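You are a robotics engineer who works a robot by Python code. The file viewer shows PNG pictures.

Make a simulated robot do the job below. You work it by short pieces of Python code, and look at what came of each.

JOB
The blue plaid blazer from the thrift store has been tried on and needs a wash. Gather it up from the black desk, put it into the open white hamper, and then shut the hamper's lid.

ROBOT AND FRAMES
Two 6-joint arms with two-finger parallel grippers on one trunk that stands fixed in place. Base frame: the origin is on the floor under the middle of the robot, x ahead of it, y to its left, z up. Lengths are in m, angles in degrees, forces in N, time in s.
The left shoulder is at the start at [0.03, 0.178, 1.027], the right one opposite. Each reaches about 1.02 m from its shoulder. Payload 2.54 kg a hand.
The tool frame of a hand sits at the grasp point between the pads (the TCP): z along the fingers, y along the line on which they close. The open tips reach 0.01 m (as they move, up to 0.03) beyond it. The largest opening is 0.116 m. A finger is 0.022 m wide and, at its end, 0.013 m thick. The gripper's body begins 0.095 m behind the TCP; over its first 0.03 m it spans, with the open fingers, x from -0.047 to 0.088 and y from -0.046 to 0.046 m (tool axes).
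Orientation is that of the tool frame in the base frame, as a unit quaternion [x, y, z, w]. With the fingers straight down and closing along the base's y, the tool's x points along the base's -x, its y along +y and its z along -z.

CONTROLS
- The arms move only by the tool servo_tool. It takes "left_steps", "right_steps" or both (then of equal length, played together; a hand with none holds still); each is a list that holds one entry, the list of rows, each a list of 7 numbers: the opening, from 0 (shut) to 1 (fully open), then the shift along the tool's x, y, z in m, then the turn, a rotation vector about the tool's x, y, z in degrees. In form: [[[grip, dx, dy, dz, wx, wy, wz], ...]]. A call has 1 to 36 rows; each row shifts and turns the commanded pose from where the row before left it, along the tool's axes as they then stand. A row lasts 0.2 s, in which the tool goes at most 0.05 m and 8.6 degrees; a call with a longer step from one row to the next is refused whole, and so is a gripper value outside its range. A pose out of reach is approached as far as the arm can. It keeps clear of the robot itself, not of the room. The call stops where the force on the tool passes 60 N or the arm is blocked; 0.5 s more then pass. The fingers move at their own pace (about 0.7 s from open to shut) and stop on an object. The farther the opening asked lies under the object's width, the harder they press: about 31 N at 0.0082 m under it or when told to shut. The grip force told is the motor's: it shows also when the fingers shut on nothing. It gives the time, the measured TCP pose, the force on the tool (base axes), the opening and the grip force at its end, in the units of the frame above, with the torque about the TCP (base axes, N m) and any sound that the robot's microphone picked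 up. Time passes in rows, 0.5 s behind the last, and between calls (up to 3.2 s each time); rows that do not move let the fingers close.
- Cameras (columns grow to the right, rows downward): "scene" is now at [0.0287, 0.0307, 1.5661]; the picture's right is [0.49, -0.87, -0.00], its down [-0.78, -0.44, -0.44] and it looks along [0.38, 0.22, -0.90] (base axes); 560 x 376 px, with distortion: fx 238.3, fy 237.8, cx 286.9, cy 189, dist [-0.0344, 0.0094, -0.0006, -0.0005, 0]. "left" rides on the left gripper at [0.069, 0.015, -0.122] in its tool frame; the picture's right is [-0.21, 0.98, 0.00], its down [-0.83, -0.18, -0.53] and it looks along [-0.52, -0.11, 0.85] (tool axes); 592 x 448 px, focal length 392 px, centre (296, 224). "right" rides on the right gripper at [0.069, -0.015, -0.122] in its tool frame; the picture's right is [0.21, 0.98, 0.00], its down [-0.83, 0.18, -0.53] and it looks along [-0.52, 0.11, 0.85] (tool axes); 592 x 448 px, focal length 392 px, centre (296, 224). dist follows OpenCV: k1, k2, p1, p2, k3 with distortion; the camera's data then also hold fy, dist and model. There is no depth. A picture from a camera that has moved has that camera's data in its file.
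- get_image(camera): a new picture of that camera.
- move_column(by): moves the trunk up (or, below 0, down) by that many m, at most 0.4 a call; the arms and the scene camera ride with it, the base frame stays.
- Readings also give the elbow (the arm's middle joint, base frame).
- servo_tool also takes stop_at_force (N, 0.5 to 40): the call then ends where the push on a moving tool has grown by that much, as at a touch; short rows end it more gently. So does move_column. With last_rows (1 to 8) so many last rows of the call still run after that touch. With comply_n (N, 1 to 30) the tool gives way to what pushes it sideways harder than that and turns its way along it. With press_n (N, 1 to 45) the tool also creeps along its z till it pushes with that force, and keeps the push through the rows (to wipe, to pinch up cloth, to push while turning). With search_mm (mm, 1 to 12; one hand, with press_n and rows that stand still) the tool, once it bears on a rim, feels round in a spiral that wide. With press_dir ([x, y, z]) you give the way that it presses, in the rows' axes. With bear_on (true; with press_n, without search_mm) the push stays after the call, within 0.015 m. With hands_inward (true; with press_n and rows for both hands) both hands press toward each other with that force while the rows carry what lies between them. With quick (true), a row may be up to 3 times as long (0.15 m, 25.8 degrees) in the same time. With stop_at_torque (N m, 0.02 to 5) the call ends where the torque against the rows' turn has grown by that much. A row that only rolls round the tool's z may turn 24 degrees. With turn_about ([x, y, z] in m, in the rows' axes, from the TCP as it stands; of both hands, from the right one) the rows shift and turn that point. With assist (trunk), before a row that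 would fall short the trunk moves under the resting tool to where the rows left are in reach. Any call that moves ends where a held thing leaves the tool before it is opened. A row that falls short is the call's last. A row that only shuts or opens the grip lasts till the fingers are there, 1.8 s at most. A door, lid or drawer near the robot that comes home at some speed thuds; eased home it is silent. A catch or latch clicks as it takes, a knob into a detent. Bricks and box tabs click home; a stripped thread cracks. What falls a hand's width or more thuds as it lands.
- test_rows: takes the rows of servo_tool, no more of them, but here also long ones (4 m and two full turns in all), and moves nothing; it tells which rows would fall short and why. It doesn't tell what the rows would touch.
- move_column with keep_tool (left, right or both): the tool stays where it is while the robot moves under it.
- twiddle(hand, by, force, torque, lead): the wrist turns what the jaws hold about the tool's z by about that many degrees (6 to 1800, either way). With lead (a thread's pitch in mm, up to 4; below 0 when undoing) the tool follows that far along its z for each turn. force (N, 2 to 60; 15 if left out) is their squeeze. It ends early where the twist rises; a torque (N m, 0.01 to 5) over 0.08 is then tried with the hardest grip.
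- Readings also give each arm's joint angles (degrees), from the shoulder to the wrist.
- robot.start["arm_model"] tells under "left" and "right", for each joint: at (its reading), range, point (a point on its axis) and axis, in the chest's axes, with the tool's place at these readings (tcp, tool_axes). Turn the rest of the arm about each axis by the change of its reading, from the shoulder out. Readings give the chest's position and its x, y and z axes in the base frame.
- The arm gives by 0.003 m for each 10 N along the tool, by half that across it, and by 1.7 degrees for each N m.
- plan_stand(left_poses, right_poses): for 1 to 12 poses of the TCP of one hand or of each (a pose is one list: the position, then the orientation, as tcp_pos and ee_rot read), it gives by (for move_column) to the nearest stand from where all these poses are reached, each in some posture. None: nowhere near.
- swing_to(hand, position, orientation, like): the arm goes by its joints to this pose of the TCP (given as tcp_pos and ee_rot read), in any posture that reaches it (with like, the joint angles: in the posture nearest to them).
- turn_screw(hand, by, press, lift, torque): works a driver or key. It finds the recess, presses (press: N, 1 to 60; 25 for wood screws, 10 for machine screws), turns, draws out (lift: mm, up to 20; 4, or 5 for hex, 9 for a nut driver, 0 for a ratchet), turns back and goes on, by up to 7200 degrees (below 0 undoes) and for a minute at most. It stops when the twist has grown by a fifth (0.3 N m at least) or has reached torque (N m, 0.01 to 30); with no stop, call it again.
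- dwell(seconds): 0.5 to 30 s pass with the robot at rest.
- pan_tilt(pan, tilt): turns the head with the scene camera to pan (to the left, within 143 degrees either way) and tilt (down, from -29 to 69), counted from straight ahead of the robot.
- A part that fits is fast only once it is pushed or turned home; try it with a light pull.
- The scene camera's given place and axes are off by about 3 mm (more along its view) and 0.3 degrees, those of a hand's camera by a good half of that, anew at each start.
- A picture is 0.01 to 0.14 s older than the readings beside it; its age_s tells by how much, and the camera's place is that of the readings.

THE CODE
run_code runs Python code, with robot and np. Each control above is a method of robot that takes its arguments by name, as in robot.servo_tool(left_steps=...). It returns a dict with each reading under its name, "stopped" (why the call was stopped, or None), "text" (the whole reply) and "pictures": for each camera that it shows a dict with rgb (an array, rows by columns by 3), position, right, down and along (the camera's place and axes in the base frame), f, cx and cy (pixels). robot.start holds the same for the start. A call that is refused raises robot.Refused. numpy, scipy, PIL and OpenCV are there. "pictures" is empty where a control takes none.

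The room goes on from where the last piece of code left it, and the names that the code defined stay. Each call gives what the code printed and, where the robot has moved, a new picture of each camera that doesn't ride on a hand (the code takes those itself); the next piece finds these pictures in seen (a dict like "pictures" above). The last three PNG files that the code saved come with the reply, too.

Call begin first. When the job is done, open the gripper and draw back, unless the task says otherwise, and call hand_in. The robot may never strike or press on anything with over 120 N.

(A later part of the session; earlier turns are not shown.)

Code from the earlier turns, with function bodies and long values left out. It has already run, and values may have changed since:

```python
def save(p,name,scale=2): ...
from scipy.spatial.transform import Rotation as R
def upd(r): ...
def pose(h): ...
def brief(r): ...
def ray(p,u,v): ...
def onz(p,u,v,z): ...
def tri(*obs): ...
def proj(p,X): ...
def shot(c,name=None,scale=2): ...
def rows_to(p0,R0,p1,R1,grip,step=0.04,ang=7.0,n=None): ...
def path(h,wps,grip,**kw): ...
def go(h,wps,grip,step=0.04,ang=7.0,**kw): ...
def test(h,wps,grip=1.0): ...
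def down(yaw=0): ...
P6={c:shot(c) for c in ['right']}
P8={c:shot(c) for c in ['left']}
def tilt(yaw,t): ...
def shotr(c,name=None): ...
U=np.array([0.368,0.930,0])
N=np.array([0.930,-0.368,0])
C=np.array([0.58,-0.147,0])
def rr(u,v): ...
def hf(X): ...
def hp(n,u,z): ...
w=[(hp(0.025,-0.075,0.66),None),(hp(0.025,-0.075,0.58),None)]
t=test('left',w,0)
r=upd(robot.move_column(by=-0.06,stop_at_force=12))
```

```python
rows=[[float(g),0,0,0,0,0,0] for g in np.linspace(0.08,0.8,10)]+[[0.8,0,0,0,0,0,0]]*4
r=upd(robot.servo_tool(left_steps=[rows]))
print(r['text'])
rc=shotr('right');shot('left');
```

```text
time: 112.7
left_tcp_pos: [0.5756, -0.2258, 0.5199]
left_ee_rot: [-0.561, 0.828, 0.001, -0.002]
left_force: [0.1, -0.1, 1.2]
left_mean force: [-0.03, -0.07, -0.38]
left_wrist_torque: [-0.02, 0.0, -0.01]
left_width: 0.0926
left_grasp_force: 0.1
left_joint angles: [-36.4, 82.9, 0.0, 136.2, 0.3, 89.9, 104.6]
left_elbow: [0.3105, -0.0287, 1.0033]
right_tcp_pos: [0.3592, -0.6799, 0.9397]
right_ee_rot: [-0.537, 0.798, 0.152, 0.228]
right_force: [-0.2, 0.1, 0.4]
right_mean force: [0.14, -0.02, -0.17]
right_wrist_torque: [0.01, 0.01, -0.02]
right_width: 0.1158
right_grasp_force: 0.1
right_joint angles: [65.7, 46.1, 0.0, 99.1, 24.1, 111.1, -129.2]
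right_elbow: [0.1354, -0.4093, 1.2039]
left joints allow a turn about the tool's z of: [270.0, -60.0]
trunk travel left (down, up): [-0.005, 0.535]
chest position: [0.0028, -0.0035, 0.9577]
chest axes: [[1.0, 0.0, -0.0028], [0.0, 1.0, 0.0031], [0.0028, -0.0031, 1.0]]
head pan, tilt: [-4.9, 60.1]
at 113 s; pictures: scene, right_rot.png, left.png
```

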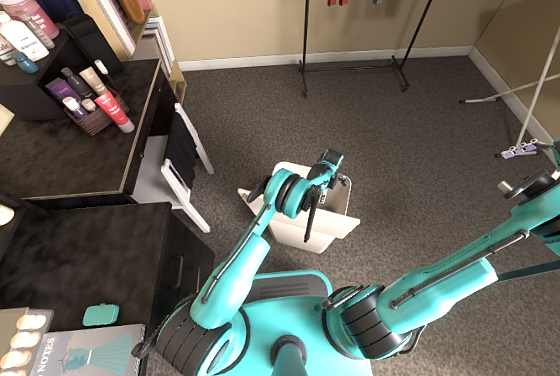

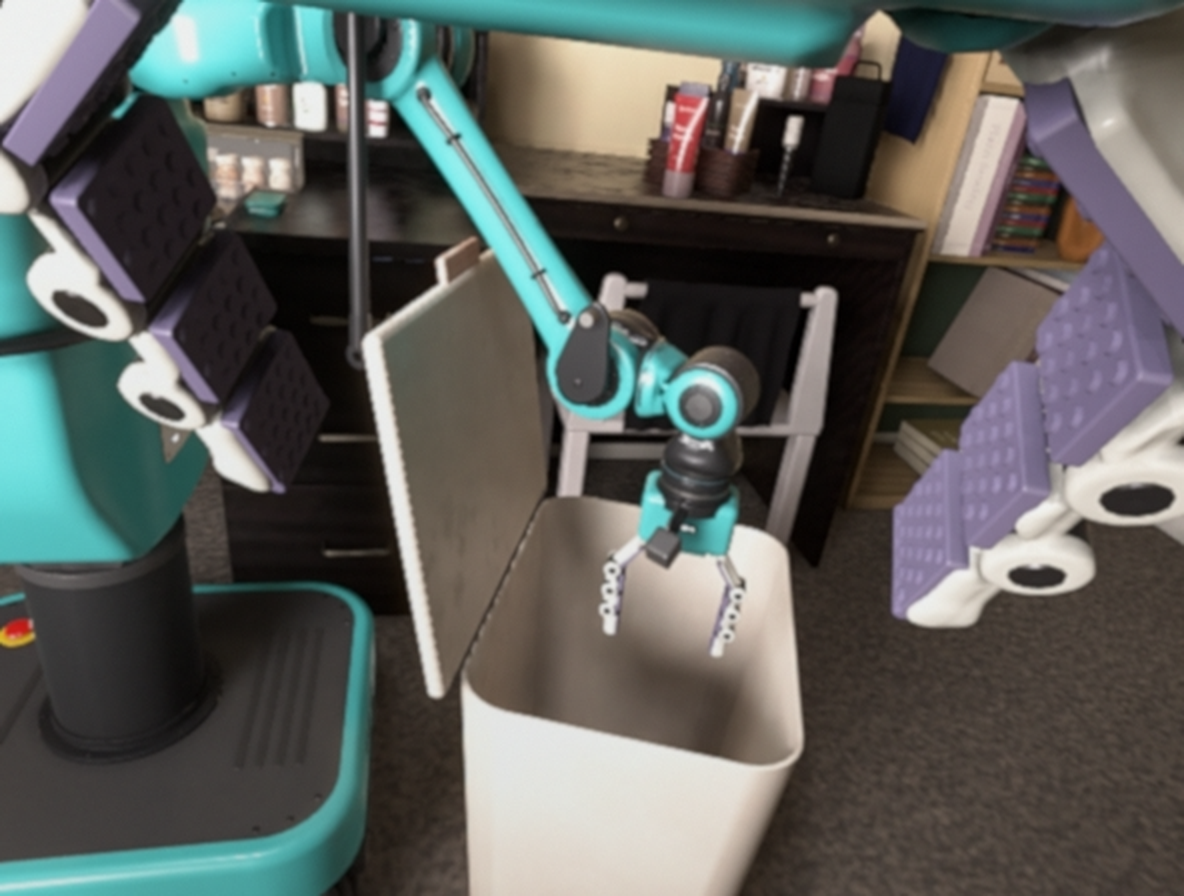

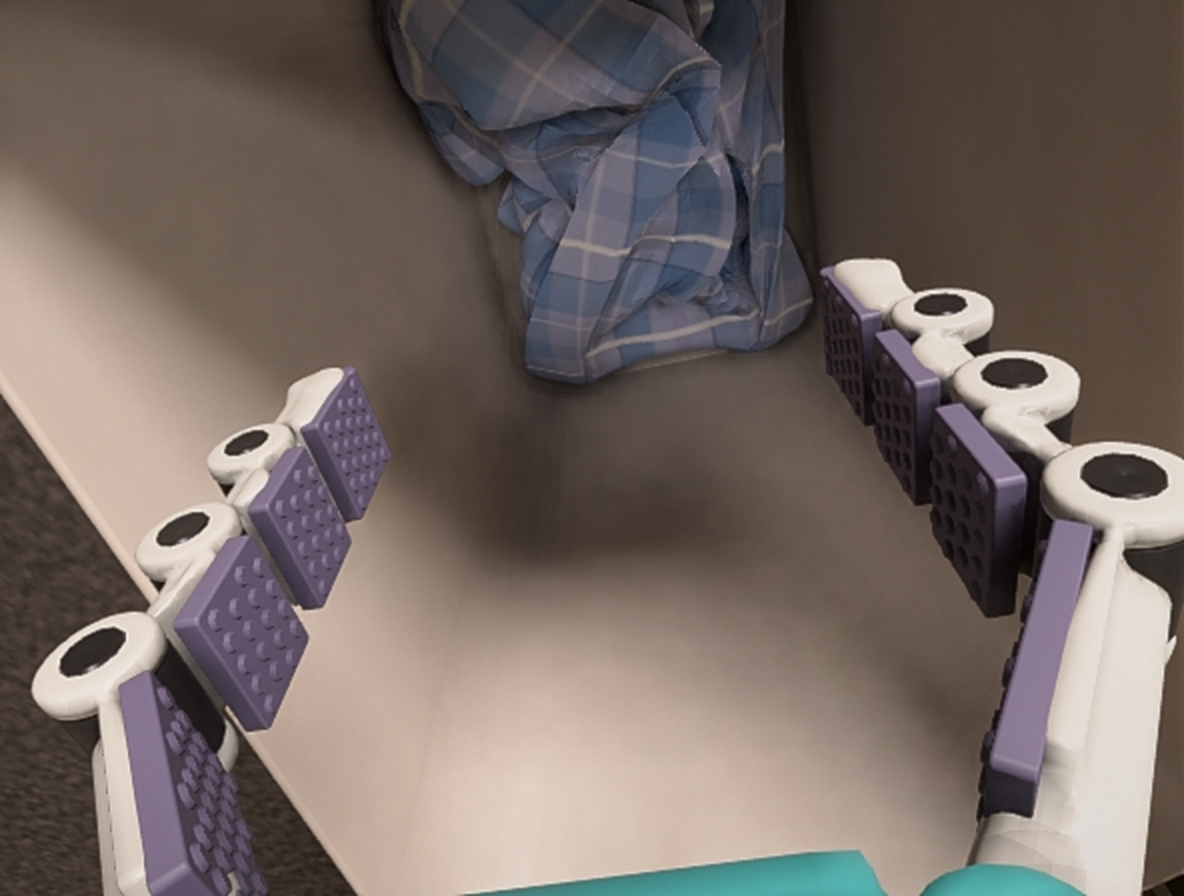

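```python
w=[(hp(0.025,-0.075,0.70),None),(hp(0.0,-0.075,0.93),None)]
print(test('left',w,0.8))
r=go('left',w,0.8,step=0.025)
L0=shot('left','l0.png')
w=[(hp(-0.12,-0.08,0.93),None)]
print(test('left',w,1))
r=go('left',w,1.0,step=0.025)
L1=shot('left','l1.png')
brief(r)
rc=shotr('right')
```

```text
every row is in reach
every row is in reach
stopped : None
time : 118.4
left_tcp_pos : [0.4397, -0.1779, 0.9298]
left_ee_rot : [-0.56, 0.828, -0.003, 0.002]
left_force : [-0.5, 0.6, 0.3]
left_wrist_torque : [0.0, -0.02, 0.02]
left_width : 0.1155
left_grasp_force : 0.1
left_joint angles : [-41.0, 21.4, 0.0, 109.9, -0.1, 89.5, 109.2]
left_elbow : [0.1283, 0.0906, 1.2884]
right_tcp_pos : [0.3594, -0.68, 0.9395]
right_ee_rot : [-0.537, 0.798, 0.152, 0.228]
right_force : [1.1, 0.4, -0.9]
right_wrist_torque : [-0.05, 0.03, -0.01]
right_width : 0.1158
right_grasp_force : 0.0
right_joint angles : [65.6, 46.3, 0.0, 99.0, 24.1, 111.1, -129.2]
right_elbow : [0.1355, -0.4106, 1.2025]
chest position : [0.0044, -0.0021, 0.9582]
head pan, tilt : [-4.9, 60.1]
trunk travel left (down, up) : [-0.005, 0.535]
at 118 s; pictures: scene, l0.png, l1.png, right_rot.png
```

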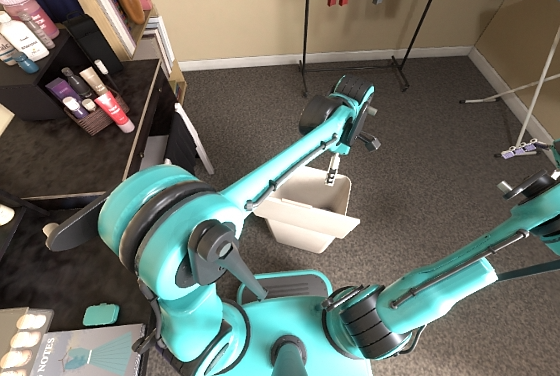

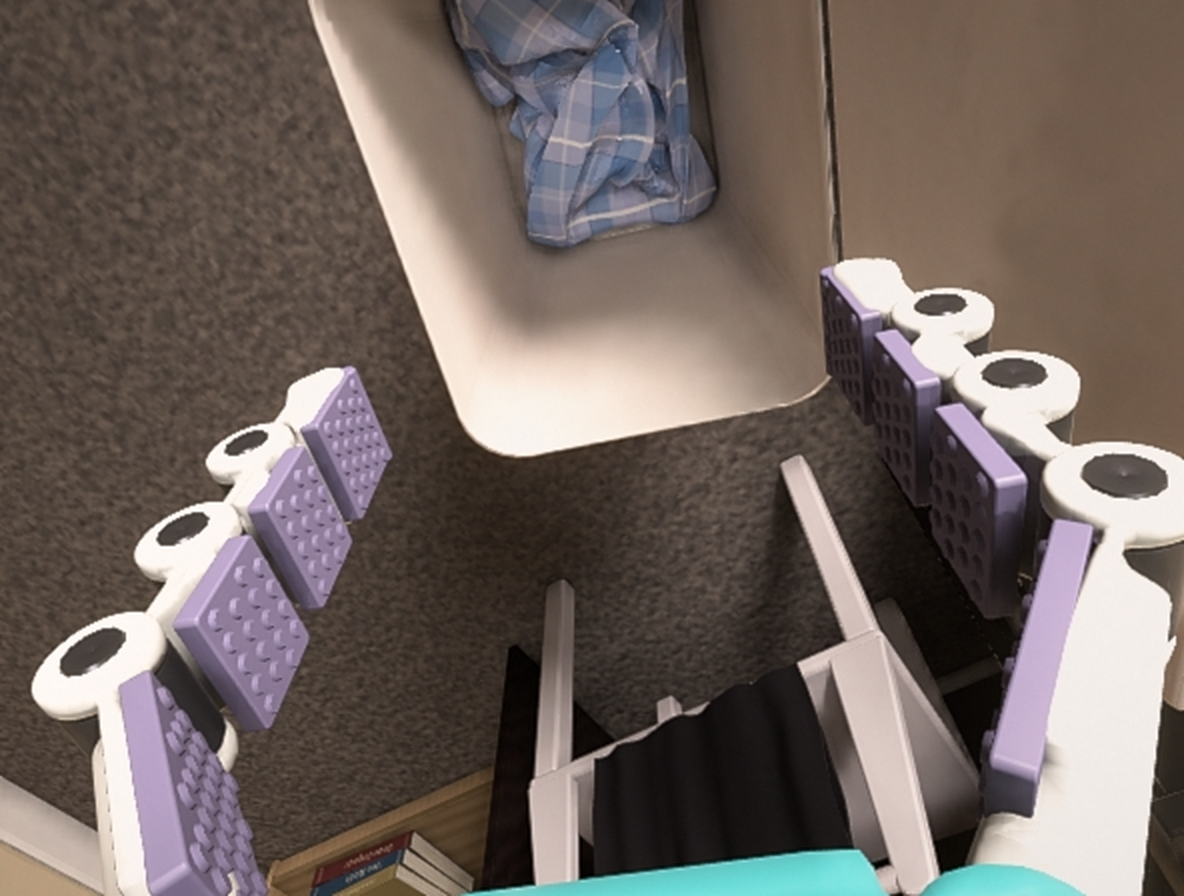

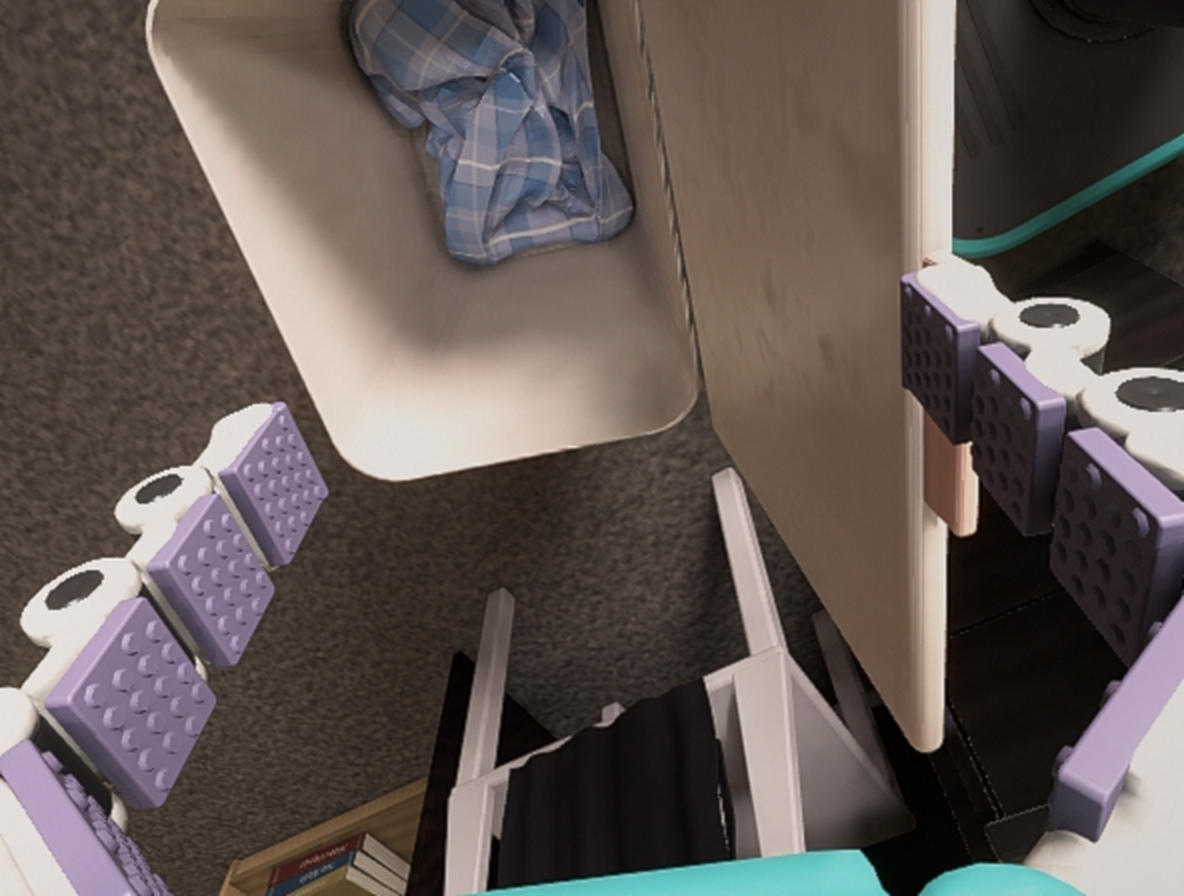

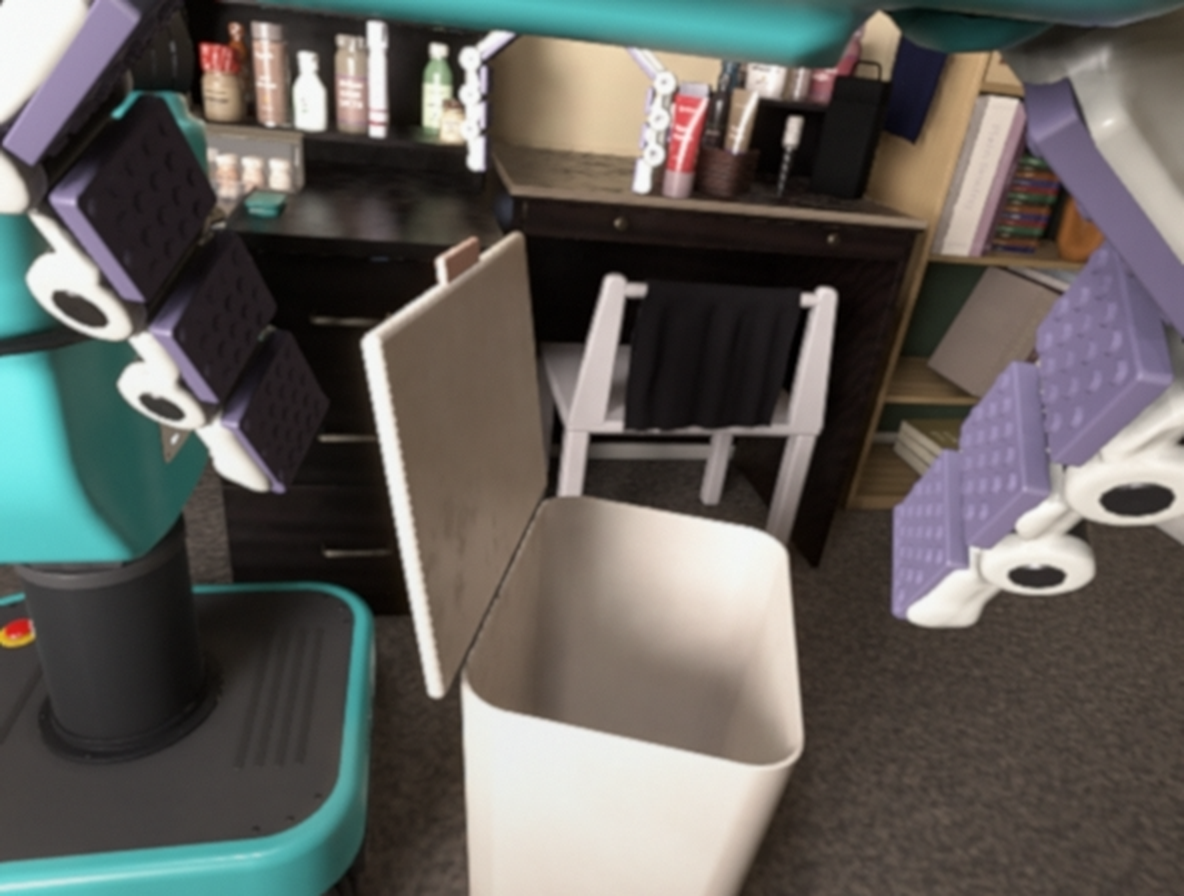

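```python
w=[(hp(-0.16,-0.06,0.90),None)]
print(test('left',w,1))
r=go('left',w,1.0,step=0.025)
L2=shot('left','l2.png')
w=[(hp(-0.21,0.0,0.93),down(-21.6))]
w=[(hp(-0.16,0.0,0.93),down(30)),(hp(-0.21,0.0,0.91),down(-21.6))]
t=test('left',w,1);print(t)
if 'every' in t:
    r=go('left',w,1.0,step=0.025)
L3=shot('left','l3.png')
brief(r)
```

```text
every row is in reach
every row is in reach
stopped : None
time : 123.0
left_tcp_pos : [0.385, -0.0705, 0.9076]
left_ee_rot : [0.189, 0.982, 0.003, -0.003]
left_force : [-0.1, 0.1, 0.0]
left_wrist_torque : [0.02, -0.01, 0.01]
left_width : 0.1155
left_grasp_force : 0.0
left_joint angles : [-35.0, 7.1, 0.0, 118.3, -0.2, 90.2, 13.3]
left_elbow : [0.0667, 0.1526, 1.3125]
right_tcp_pos : [0.3593, -0.6799, 0.9396]
right_ee_rot : [-0.537, 0.798, 0.152, 0.228]
right_force : [0.1, 0.1, -0.1]
right_wrist_torque : [-0.02, -0.01, 0.02]
right_width : 0.1158
right_grasp_force : 0.0
right_joint angles : [65.6, 46.4, 0.0, 99.0, 24.1, 111.1, -129.2]
right_elbow : [0.1359, -0.4097, 1.2012]
chest position : [0.0023, -0.0019, 0.957]
head pan, tilt : [-4.9, 60.1]
trunk travel left (down, up) : [-0.005, 0.535]
at 123 s; pictures: scene, l2.png, l3.png
```

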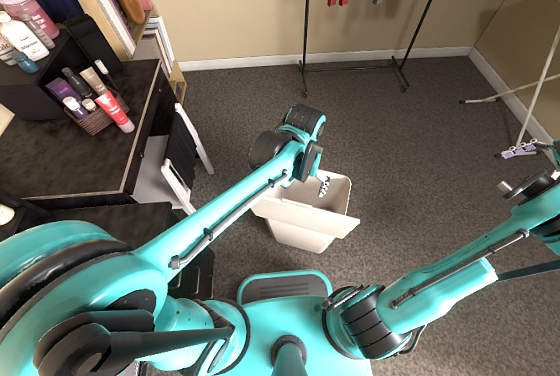

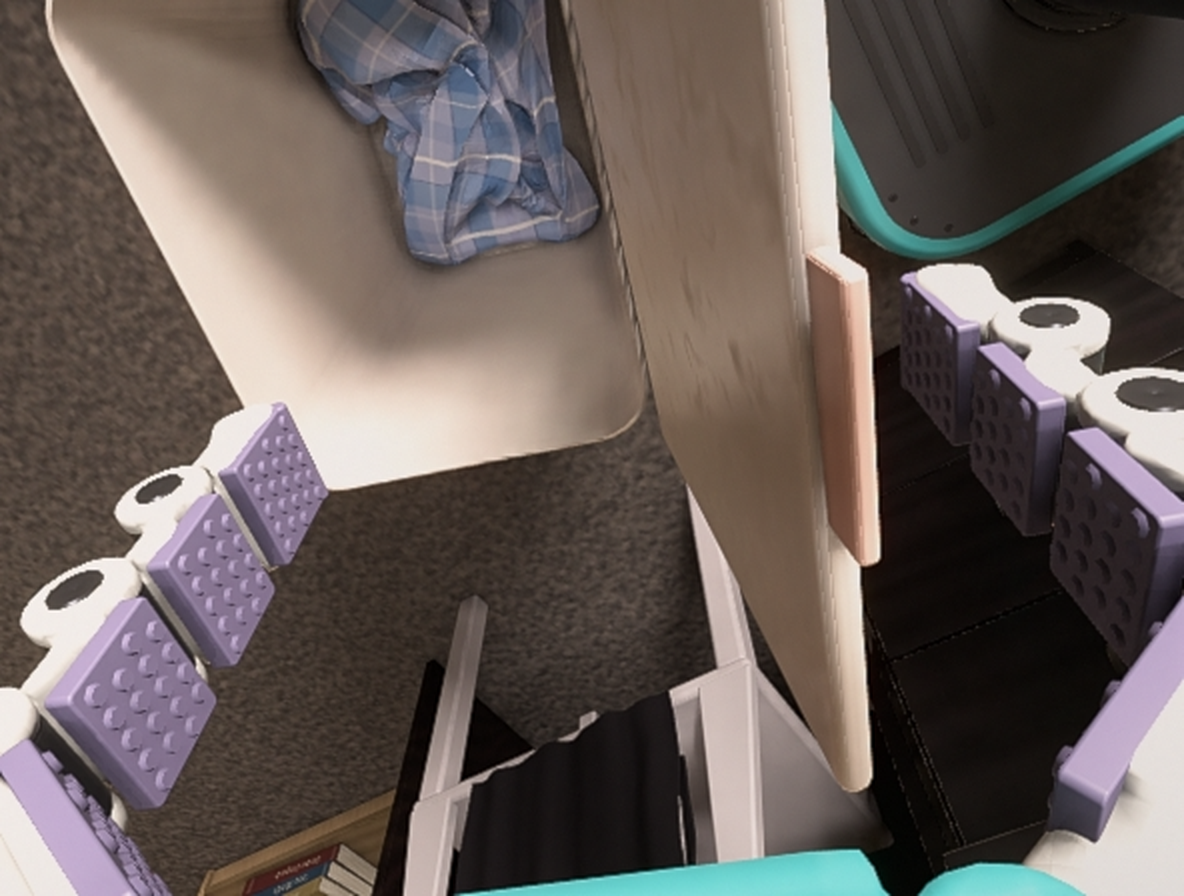

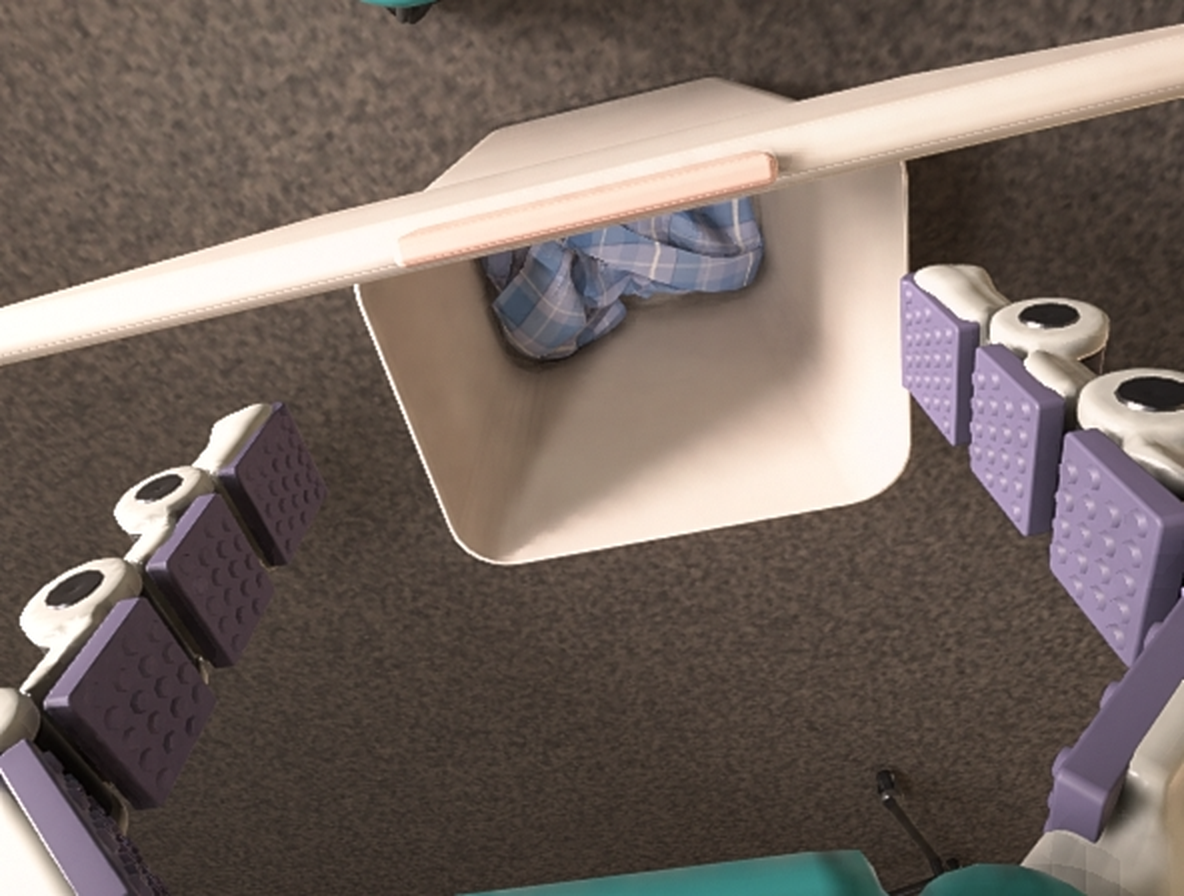

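```python
def T(*o):
    X,e=tri(*[(p,u/2-0.25,v/2-0.25) for p,u,v in o]); d=X-C
    return np.array([d@N,d@U,X[2]]).round(4),np.round(e,4)
print('tab -U top',T((L2,858,268),(L3,397,250)))
print('tab +U top',T((L2,870,566),(L3,775,166)),T((L2,870,566),(L3,775,166),(L1,966,536)))
print('tab +U base front',T((L2,829,526),(L1,925,501)))
print('tab -U base front',T((L2,807,257),(rc,*[2*x for x in rr(448,282)])))
print('lid +U top',T((L2,855,791),(L1,930,752),(rc,*[2*x for x in rr(518,232)])))
print('lid +U bottom',T((L2,667,440),(L1,716,433),(rc,*[2*x for x in rr(547,482)])))
print('lid -U bottom',T((P6['right'],738,316),(rc,*[2*x for x in rr(440,697)])))
print('rim corner',T((L1,385,480),(L3,895,488),(L0,505,456)))
for nm,p,pts in [('L3',L3,[(356,290),(455,535),(520,564),(860,500),(909,450),(905,170)]),('L1',L1,[(160,70),(335,440),(410,480),(660,432),(695,370),(640,30)])]:
    print(nm,[tuple(hf(onz(p,u/2,v/2,0.487))[:2]) for u,v in pts])
```

```text
tab -U top (array([-0.2282, -0.0493,  0.8297]), array([0.0004, 0.0004]))
tab +U top (array([-0.2277,  0.0493,  0.8322]), array([0.0005, 0.0005])) (array([-0.2273,  0.0499,  0.8324]), array([0.0002, 0.0012, 0.0015]))
tab +U base front (array([-0.2205,  0.0517,  0.8081]), array([0.0006, 0.0006]))
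tab -U base front (array([-0.2174, -0.05  ,  0.8171]), array([0.0011, 0.0011]))
lid +U top (array([-0.2198,  0.1943,  0.8166]), array([0.0018, 0.0008, 0.0016]))
lid +U bottom (array([-0.159 ,  0.2029,  0.4934]), array([0.003 , 0.0004, 0.003 ]))
lid -U bottom (array([-0.1584, -0.205 ,  0.495 ]), array([0.0009, 0.0009]))
rim corner (array([0.1248, 0.1778, 0.5105]), array([0.005 , 0.0019, 0.0032]))
L3 [(np.float64(-0.118), np.float64(-0.194)), (np.float64(0.112), np.float64(-0.192)), (np.float64(0.156), np.float64(-0.145)), (np.float64(0.152), np.float64(0.156)), (np.float64(0.11), np.float64(0.197)), (np.float64(-0.117), np.float64(0.196))]
L1 [(np.float64(0.158), np.float64(-0.148)), (np.float64(0.157), np.float64(0.145)), (np.float64(0.109), np.float64(0.198)), (np.float64(-0.114), np.float64(0.197)), (np.float64(-0.151), np.float64(0.146)), (np.float64(-0.154), np.float64(-0.102))]
at 123 s; pictures: none, as the robot has not moved
```

```python
w=[(hp(-0.15,0.15,1.0),down(-50)),(hp(-0.05,0.40,0.95),tilt(-111.6,15))]
t=test('left',w,1);print(t)
if 'every' in t:
    r=go('left',w,1.0,step=0.03)
    brief(r)
shotr('left')
YAW=np.degrees(np.arctan2(N[1],N[0]));print(YAW)
HN,HZ=-0.160,0.492
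def arc(th,rad,tl,back=0.006):
    Rr=tilt(YAW,tl)
    piv=hp(HN+rad*np.cos(np.radians(th)),0,HZ+rad*np.sin(np.radians(th)))
    return piv-back*Rr.apply([0,0,1]),Rr
for tl_end in [10,15,20,25,30]:
    w=[([0.42,-0.40,0.98],down(10)),(hp(-0.228,0,0.93),tilt(YAW,0))]+[arc(th,0.339,np.interp(th,[1,50,101],[tl_end,5,0])) for th in np.linspace(101,1,11)]
    print(tl_end,test('right',w,1))
```

```text
every row is in reach
stopped : None
time : 127.2
left_tcp_pos : [0.6808, 0.2436, 0.9506]
left_ee_rot : [0.82, 0.557, -0.108, 0.075]
left_force : [-0.5, 0.2, 0.2]
left_wrist_torque : [-0.02, 0.04, 0.03]
left_width : 0.1155
left_grasp_force : 0.0
left_joint angles : [10.8, 46.4, 0.0, 92.4, 13.1, 97.8, -121.4]
left_elbow : [0.2817, 0.2239, 1.2029]
right_tcp_pos : [0.3591, -0.68, 0.9397]
right_ee_rot : [-0.537, 0.798, 0.152, 0.228]
right_force : [-0.6, -0.2, 0.7]
right_wrist_torque : [-0.01, 0.01, 0.03]
right_width : 0.1158
right_grasp_force : 0.0
right_joint angles : [65.8, 46.5, 0.0, 99.0, 24.1, 111.2, -129.3]
right_elbow : [0.1376, -0.4127, 1.2036]
chest position : [0.0038, -0.0013, 0.958]
head pan, tilt : [-4.9, 60.1]
trunk travel left (down, up) : [-0.005, 0.535]
-21.588652278152473
10 right hand would fall short: row 19 (row 19: joint 2 at its end (1 is at the shoulder); short by 0.009 m and 0.0 degrees; no clear posture reaches the last pose from here; it does with the tool turned by [6.0, -14.0, 2.0] degrees about the base axes; with assist the robot looks for a place from which the rows are in reach)
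15 every row is in reach
20 every row is in reach
25 every row is in reach
30 every row is in reach
at 127 s; pictures: scene, left_rot.png
```

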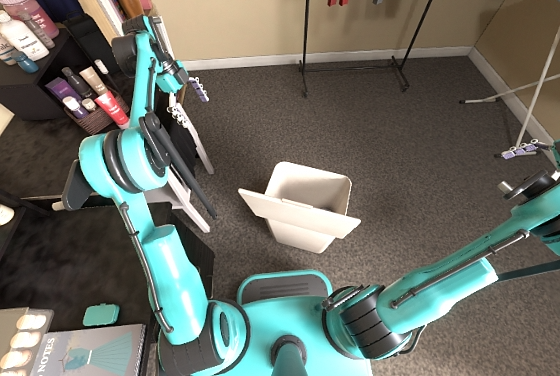

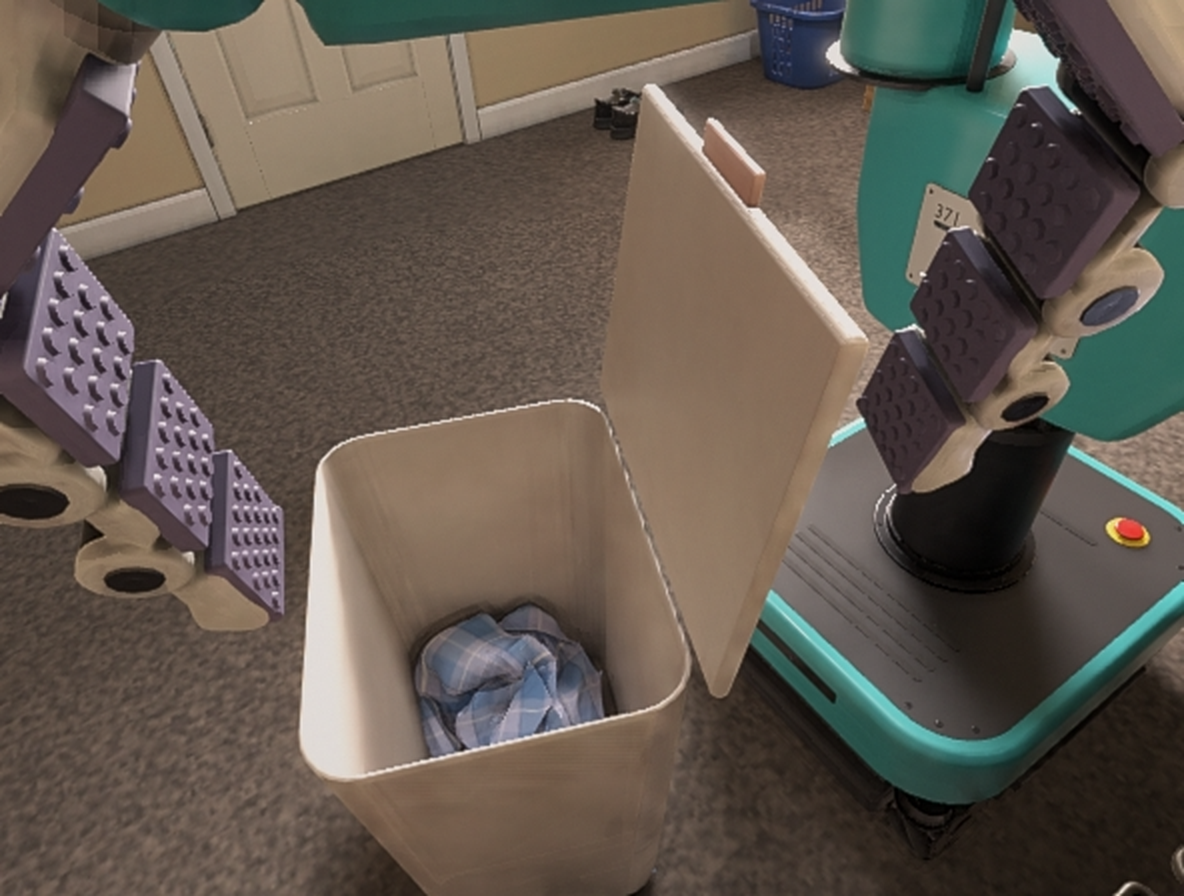

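```python
L4=robot.get_image(camera='left')['pictures']['left']
def r2(u,v): return (1184-u,896-v)
print('lid +U bottom front',T((L2,667,440),(L1,716,433),(L4,*r2(713,693))))
print('lid -U bottom front',T((P6['right'],735,320),(L4,*r2(602,388))))
print('lid +U top front',T((L2,841,787),(L4,*r2(843,343))))
print('lid +U top back',T((L2,870,786),(L4,*r2(866,340))))
print('tab +U base',T((L2,829,526),(L4,*r2(749,206))))
print('tab +U top',T((L2,870,566),(L4,*r2(759,174))))
print('rim',[tuple(hf(onz(L4,*[x/2 for x in r2(u,v)],0.487))[:2]) for u,v in [(690,660),(650,712),(360,779),(301,745),(315,475),(360,437),(560,401),(606,420)]])
w=[([0.42,-0.40,0.98],down(10)),(hp(-0.228,0,0.93),tilt(YAW,0)),(hp(-0.227,0,0.87),tilt(YAW,0))]
r=go('right',w,1.0,step=0.03)
brief(r)
R1=shot('right');shotr('left');
```

```text
lid +U bottom front (array([-0.1606,  0.2024,  0.4933]), array([0.0014, 0.0016, 0.0003]))
lid -U bottom front (array([-0.1598, -0.1977,  0.4871]), array([0.0008, 0.0008]))
lid +U top front (array([-0.2162,  0.1985,  0.8095]), array([0.0001, 0.0001]))
lid +U top back (array([-0.2284,  0.1997,  0.8098]), array([0.0003, 0.0003]))
tab +U base (array([-0.2201,  0.0471,  0.8132]), array([0.0008, 0.0008]))
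tab +U top (array([-0.2263,  0.0473,  0.8344]), array([0.0005, 0.0005]))
rim [(np.float64(-0.153), np.float64(0.166)), (np.float64(-0.11), np.float64(0.202)), (np.float64(0.112), np.float64(0.203)), (np.float64(0.157), np.float64(0.166)), (np.float64(0.162), np.float64(-0.14)), (np.float64(0.115), np.float64(-0.189)), (np.float64(-0.109), np.float64(-0.189)), (np.float64(-0.152), np.float64(-0.143))]
stopped : None
time : 133.5
left_tcp_pos : [0.6813, 0.2445, 0.95]
left_ee_rot : [0.82, 0.557, -0.107, 0.076]
left_force : [0.8, -0.2, 0.1]
left_wrist_torque : [0.02, 0.01, -0.02]
left_width : 0.1155
left_grasp_force : 0.1
left_joint angles : [10.7, 46.3, 0.0, 92.4, 13.0, 97.6, -121.4]
left_elbow : [0.2837, 0.2232, 1.2024]
right_tcp_pos : [0.3667, -0.0641, 0.8699]
right_ee_rot : [0.183, 0.983, -0.002, -0.001]
right_force : [0.4, 0.2, -0.9]
right_wrist_torque : [0.0, -0.02, -0.01]
right_width : 0.1158
right_grasp_force : 0.0
right_joint angles : [-18.8, -1.4, 0.0, 126.8, -0.1, 90.0, 39.9]
right_elbow : [0.023, -0.1829, 1.3146]
chest position : [0.0026, 0.0001, 0.9575]
head pan, tilt : [-4.9, 60.1]
trunk travel left (down, up) : [-0.005, 0.535]
at 134 s; pictures: scene, right.png, left_rot.png
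```

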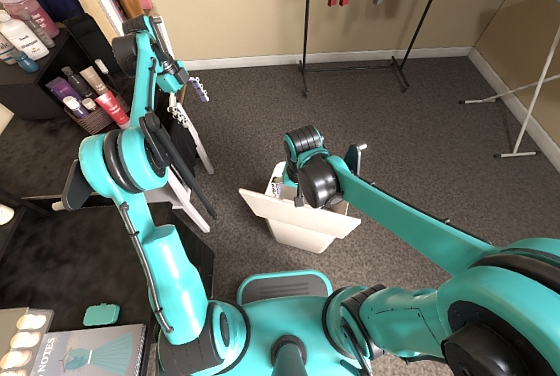

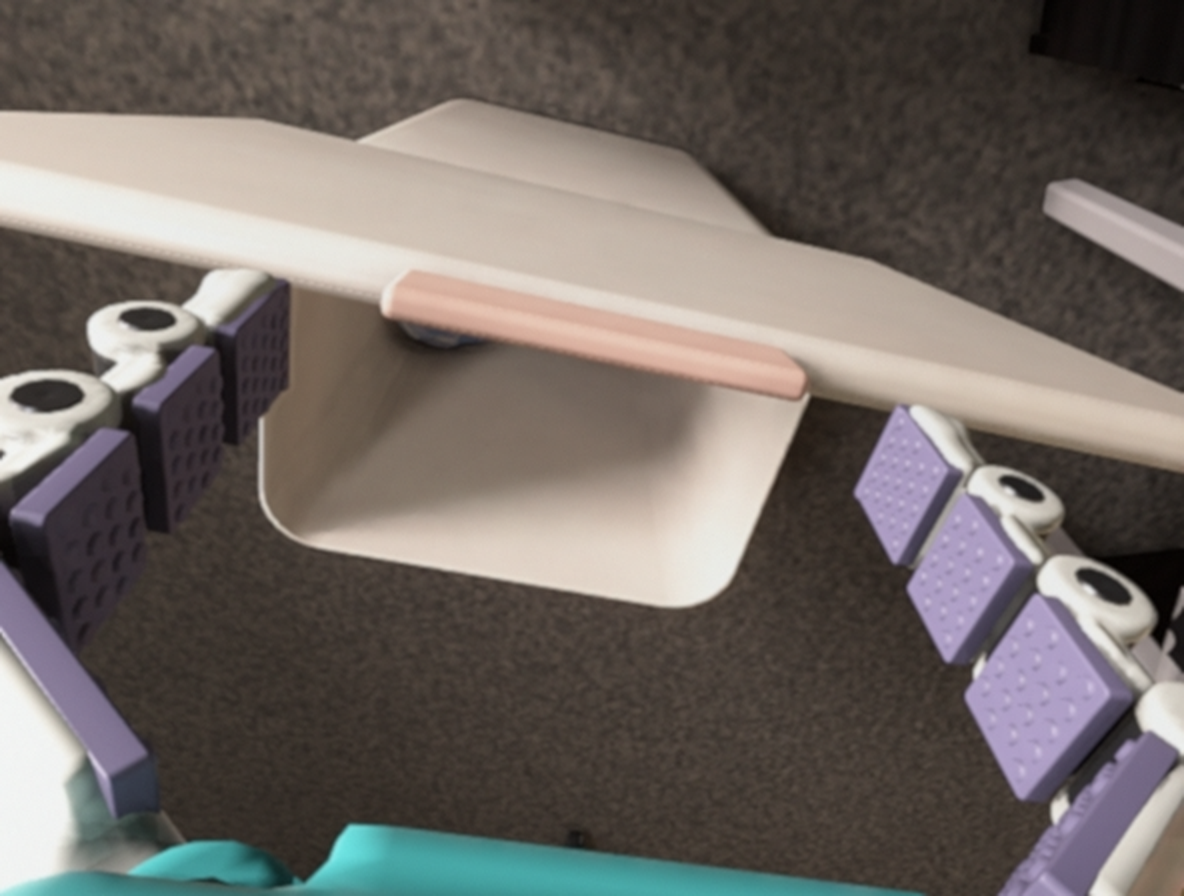

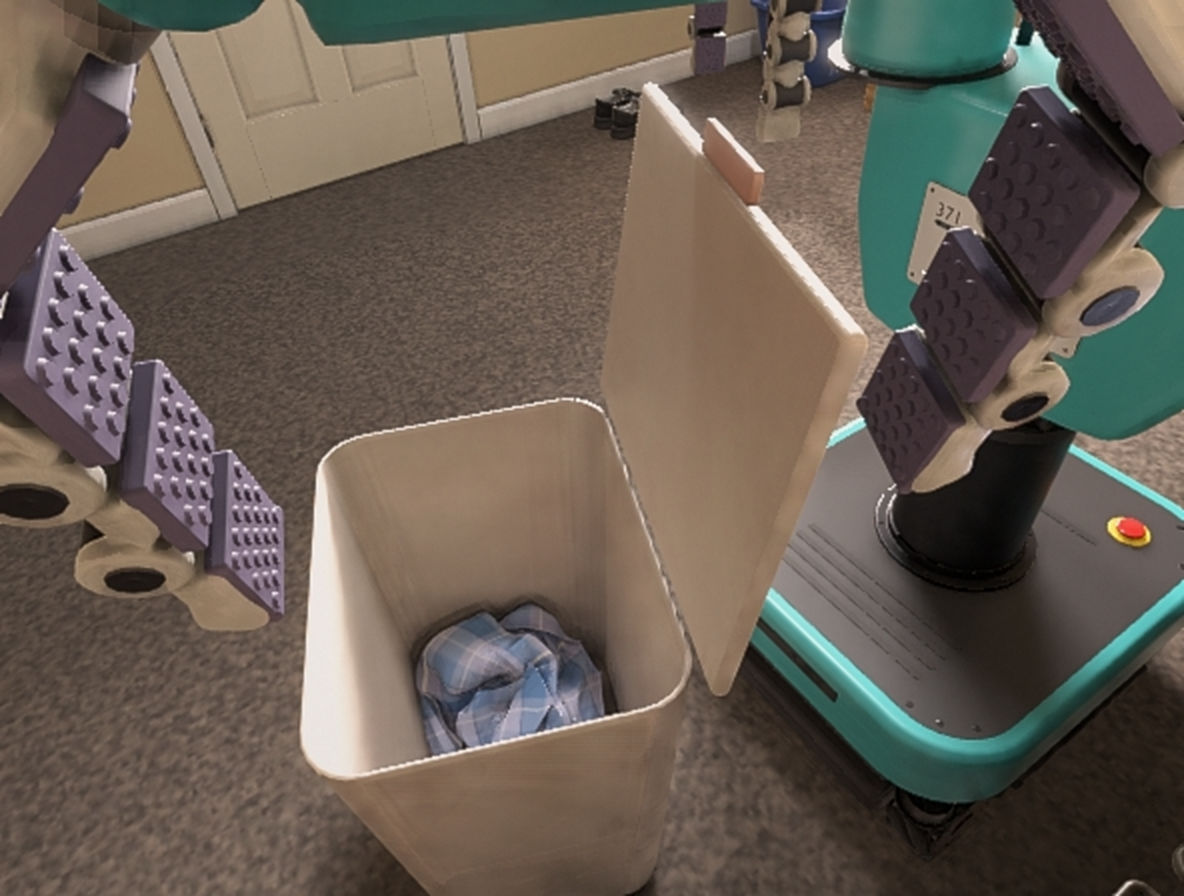

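```python
p,Rr=pose('right')
def tool(X): return Rr.inv().apply(X-p).round(4)
for uv in [(387,305),(804,388)]:
    X=onz(R1,uv[0]/2-.25,uv[1]/2-.25,0.832);print(hf(X),tool(X))
def ontooly(P,u,v,y,p,Rr):
    o,d=ray(P,u/2-.25,v/2-.25);o=Rr.inv().apply(o-p);d=Rr.inv().apply(d);return (o+d*(y-o[1])/d[1]).round(4)
for uv,y in [((289,283),-0.058),((289,388),-0.058),((900,406),0.058),((856,492),0.058)]:
    print(ontooly(R1,*uv,y,p,Rr))
# left hand at opening 0.104 (picture P8)
pl=np.array([0.3223,0.5653,0.7621]);Rl=R.from_quat([-0.705,0.709,0.002,0.0])
for uv,y in [((861,275),0.052),((861,383),0.052),((316,389),-0.052),((358,473),-0.052)]:
    print('0.104',ontooly(P8['left'],*uv,y,pl,Rl))
print(hf(p))
```

```text
[-0.226 -0.046  0.832] [-0.0029 -0.0444  0.0381]
[-0.227  0.049  0.832] [-0.0025  0.0504  0.0377]
[ 0.0077 -0.058   0.0156]
[-0.0149 -0.058   0.0166]
[0.0105 0.058  0.0093]
[-0.0105  0.058   0.01  ]
0.104 [0.0116 0.052  0.0141]
0.104 [-0.0124  0.052   0.0174]
0.104 [ 0.0117 -0.052   0.0129]
0.104 [-0.0092 -0.052   0.0143]
[-0.229 -0.001  0.87 ]
at 134 s; pictures: none, as the robot has not moved
```

```python
r=go('right',[(hp(-0.2255,0.001,0.834),tilt(YAW,0))],1.0,step=0.006,stop_at_force=4)
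print(r['stopped'],hf(np.array(r['right_tcp_pos'])),r['right_force'])
if not r['stopped']:
    rows=[[g,0,0,0,0,0,0] for g in [0.94,0.9,0.86,0.82,0.79,0.79,0.79,0.79]]
    r=upd(robot.servo_tool(right_steps=[rows]))
print(r['text'])
print(hf(np.array(r['right_tcp_pos'])))
R2=shot('right');shotr('left');
```

```text
None [-0.225  0.002  0.833] [0.9, 0.3, 0.3]
time: 137.5
left_tcp_pos: [0.6811, 0.2445, 0.9501]
left_ee_rot: [0.82, 0.557, -0.107, 0.076]
left_force: [-0.4, -0.5, 0.2]
left_mean force: [0.2, 0.06, -0.17]
left_wrist_torque: [-0.01, 0.01, 0.04]
left_width: 0.1155
left_grasp_force: 0.1
left_joint angles: [10.7, 46.3, 0.0, 92.4, 13.0, 97.6, -121.4]
left_elbow: [0.2812, 0.2255, 1.2026]
right_tcp_pos: [0.3708, -0.062, 0.8349]
right_ee_rot: [0.187, 0.982, 0.001, -0.002]
right_force: [-1.8, -3.1, 2.1]
right_mean force: [-0.87, -1.48, 1.01]
right_wrist_torque: [0.36, -0.12, 0.09]
right_width: 0.0996
right_grasp_force: 30.4
right_joint angles: [-18.6, 4.3, 0.0, 134.8, 0.1, 90.0, 40.3]
right_elbow: [0.056, -0.1715, 1.3109]
right joints allow a turn about the tool's z of: [130.0, -210.0]
trunk travel left (down, up): [-0.005, 0.535]
chest position: [0.0024, -0.0, 0.9575]
chest axes: [[1.0, 0.0, -0.0027], [0.0, 1.0, -0.0004], [0.0027, 0.0004, 1.0]]
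head pan, tilt: [-4.9, 60.1]
[-0.226  0.002  0.835]
at 138 s; pictures: scene, right.png, left_rot.png
```

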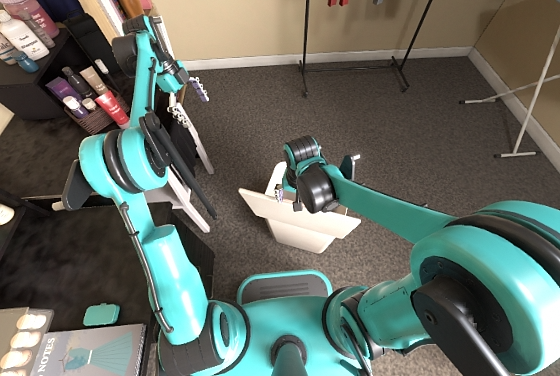

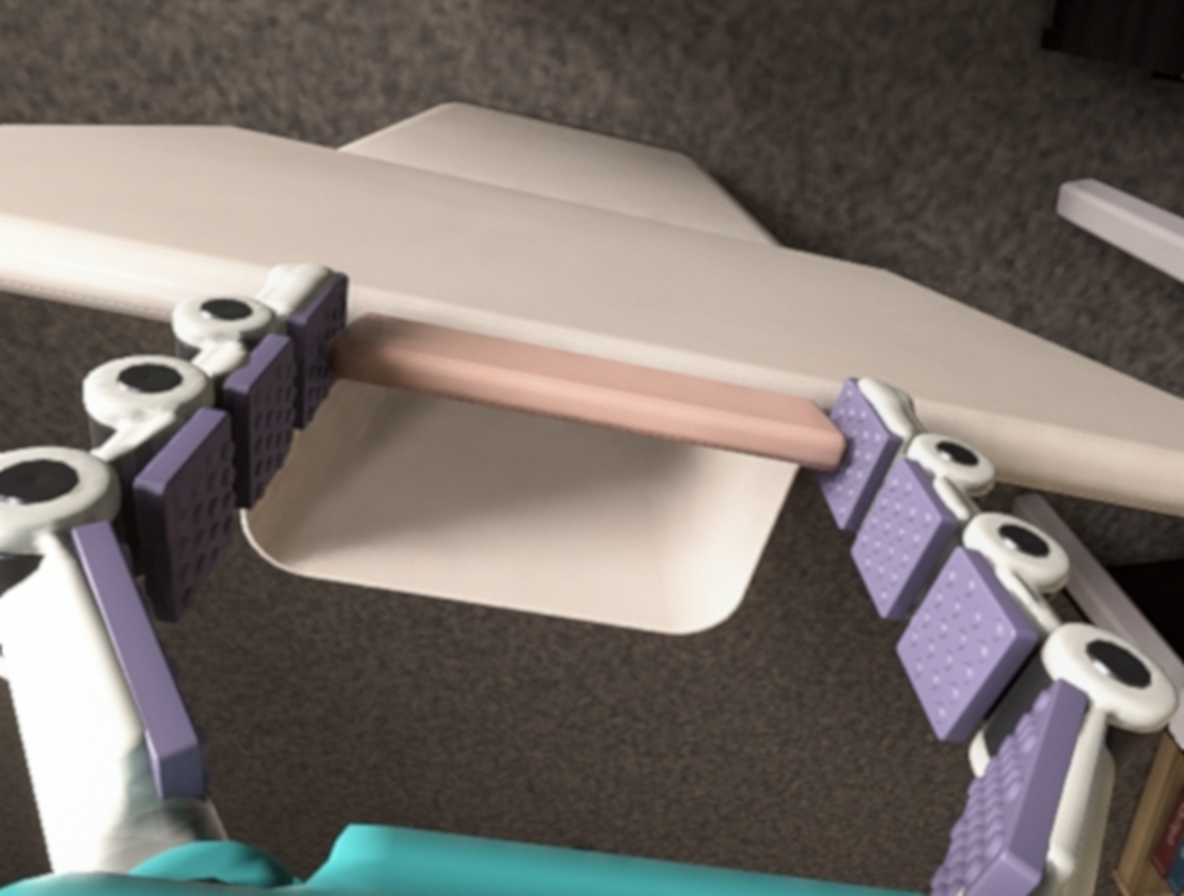

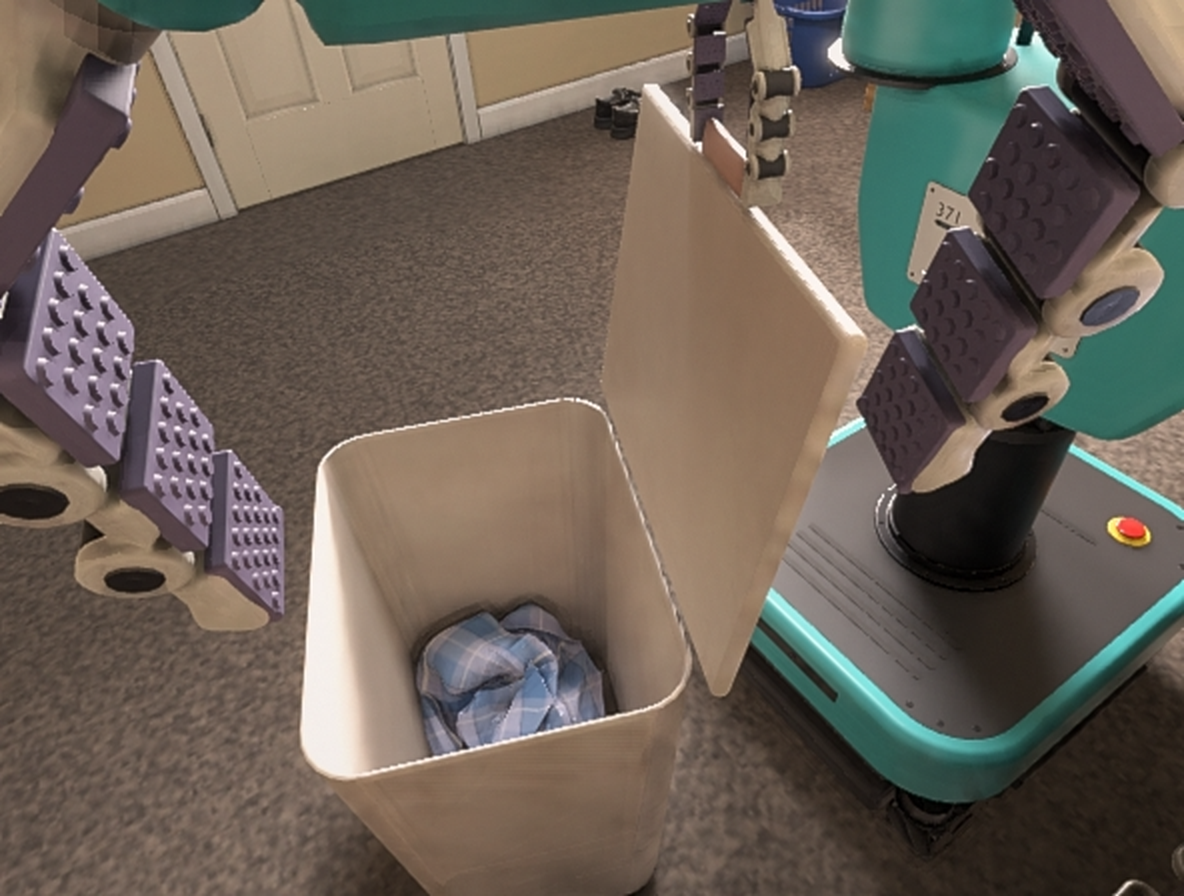

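```python
HN,HZ=-0.160,0.490
G=0.81
def tl_of(th): return float(np.interp(th,[1,30,60,101],[16,8,0,0]))
A={'th':101.06,'rad':0.3413}
def swing(th1,drad=0.0,dth=1.5,**kw):
    th0=A['th'];n=int(np.ceil(abs(th1-th0)/dth))
    ths=np.linspace(th0,th1,n+1);rs=np.linspace(A['rad'],A['rad']+drad,n+1)
    ps=[arc(t,q,tl_of(t),back=0.009) for t,q in zip(ths,rs)]
    rows=[]
    for (p0,R0),(p1,R1_) in zip(ps[:-1],ps[1:]): rows+=rows_to(p0,R0,p1,R1_,G,n=1)
    rows+=[[G,0,0,0,0,0,0]]*3
    r=upd(robot.servo_tool(right_steps=[rows],**kw))
    A['th']=th1;A['rad']+=drad
    report(r);return r
def report(r):
    p,Rr=pose('right');pv=p+0.009*Rr.apply([0,0,1]);d=pv-C
    n,z=d@N-HN,pv[2]-HZ;th=np.arctan2(z,n)
    F=np.array(r.get('right_mean force',r['right_force']));Fn=F@N
    print('stop',r['stopped'],'th %.1f rad %.4f U %.4f'%(np.degrees(th),np.hypot(n,z),d@U),'Frad %.1f Ftan(open+) %.1f FU %.1f'%(Fn*np.cos(th)+F[2]*np.sin(th),-Fn*np.sin(th)+F[2]*np.cos(th),F@U),'w',r['right_width'],'g',r['right_grasp_force'],r['right_wrist_torque'],r['right_joint angles'])
    for l in r['text'].split('\n'):
        if 'sound' in l or 'heard' in l or 'short' in l: print(l)
r=upd(robot.servo_tool(right_steps=[[[G,0,0,0,0,0,0]]*4]));report(r)
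r=swing(90)
r=swing(76)
R3=shot('right');shotr('left');
```

```text
stop None th 101.1 rad 0.3421 U 0.0025 Frad 1.4 Ftan(open+) 0.3 FU -1.9 w 0.1 g 19.6 [0.83, -0.33, 0.1] [-18.7, 4.4, 0.0, 134.8, 0.1, 90.2, 40.4]
stop None th 90.1 rad 0.3414 U 0.0023 Frad 1.2 Ftan(open+) 0.5 FU 0.1 w 0.1 g 19.8 [-0.19, 0.14, 0.4] [-12.8, 11.2, 0.0, 132.0, 0.0, 90.3, 34.4]
stop None th 76.0 rad 0.3401 U 0.0026 Frad -2.7 Ftan(open+) -0.2 FU 1.3 w 0.1 g 19.5 [-0.28, 0.22, 0.19] [-7.3, 21.8, 0.0, 130.1, 0.0, 90.3, 29.0]
at 144 s; pictures: scene, right.png, left_rot.png
```

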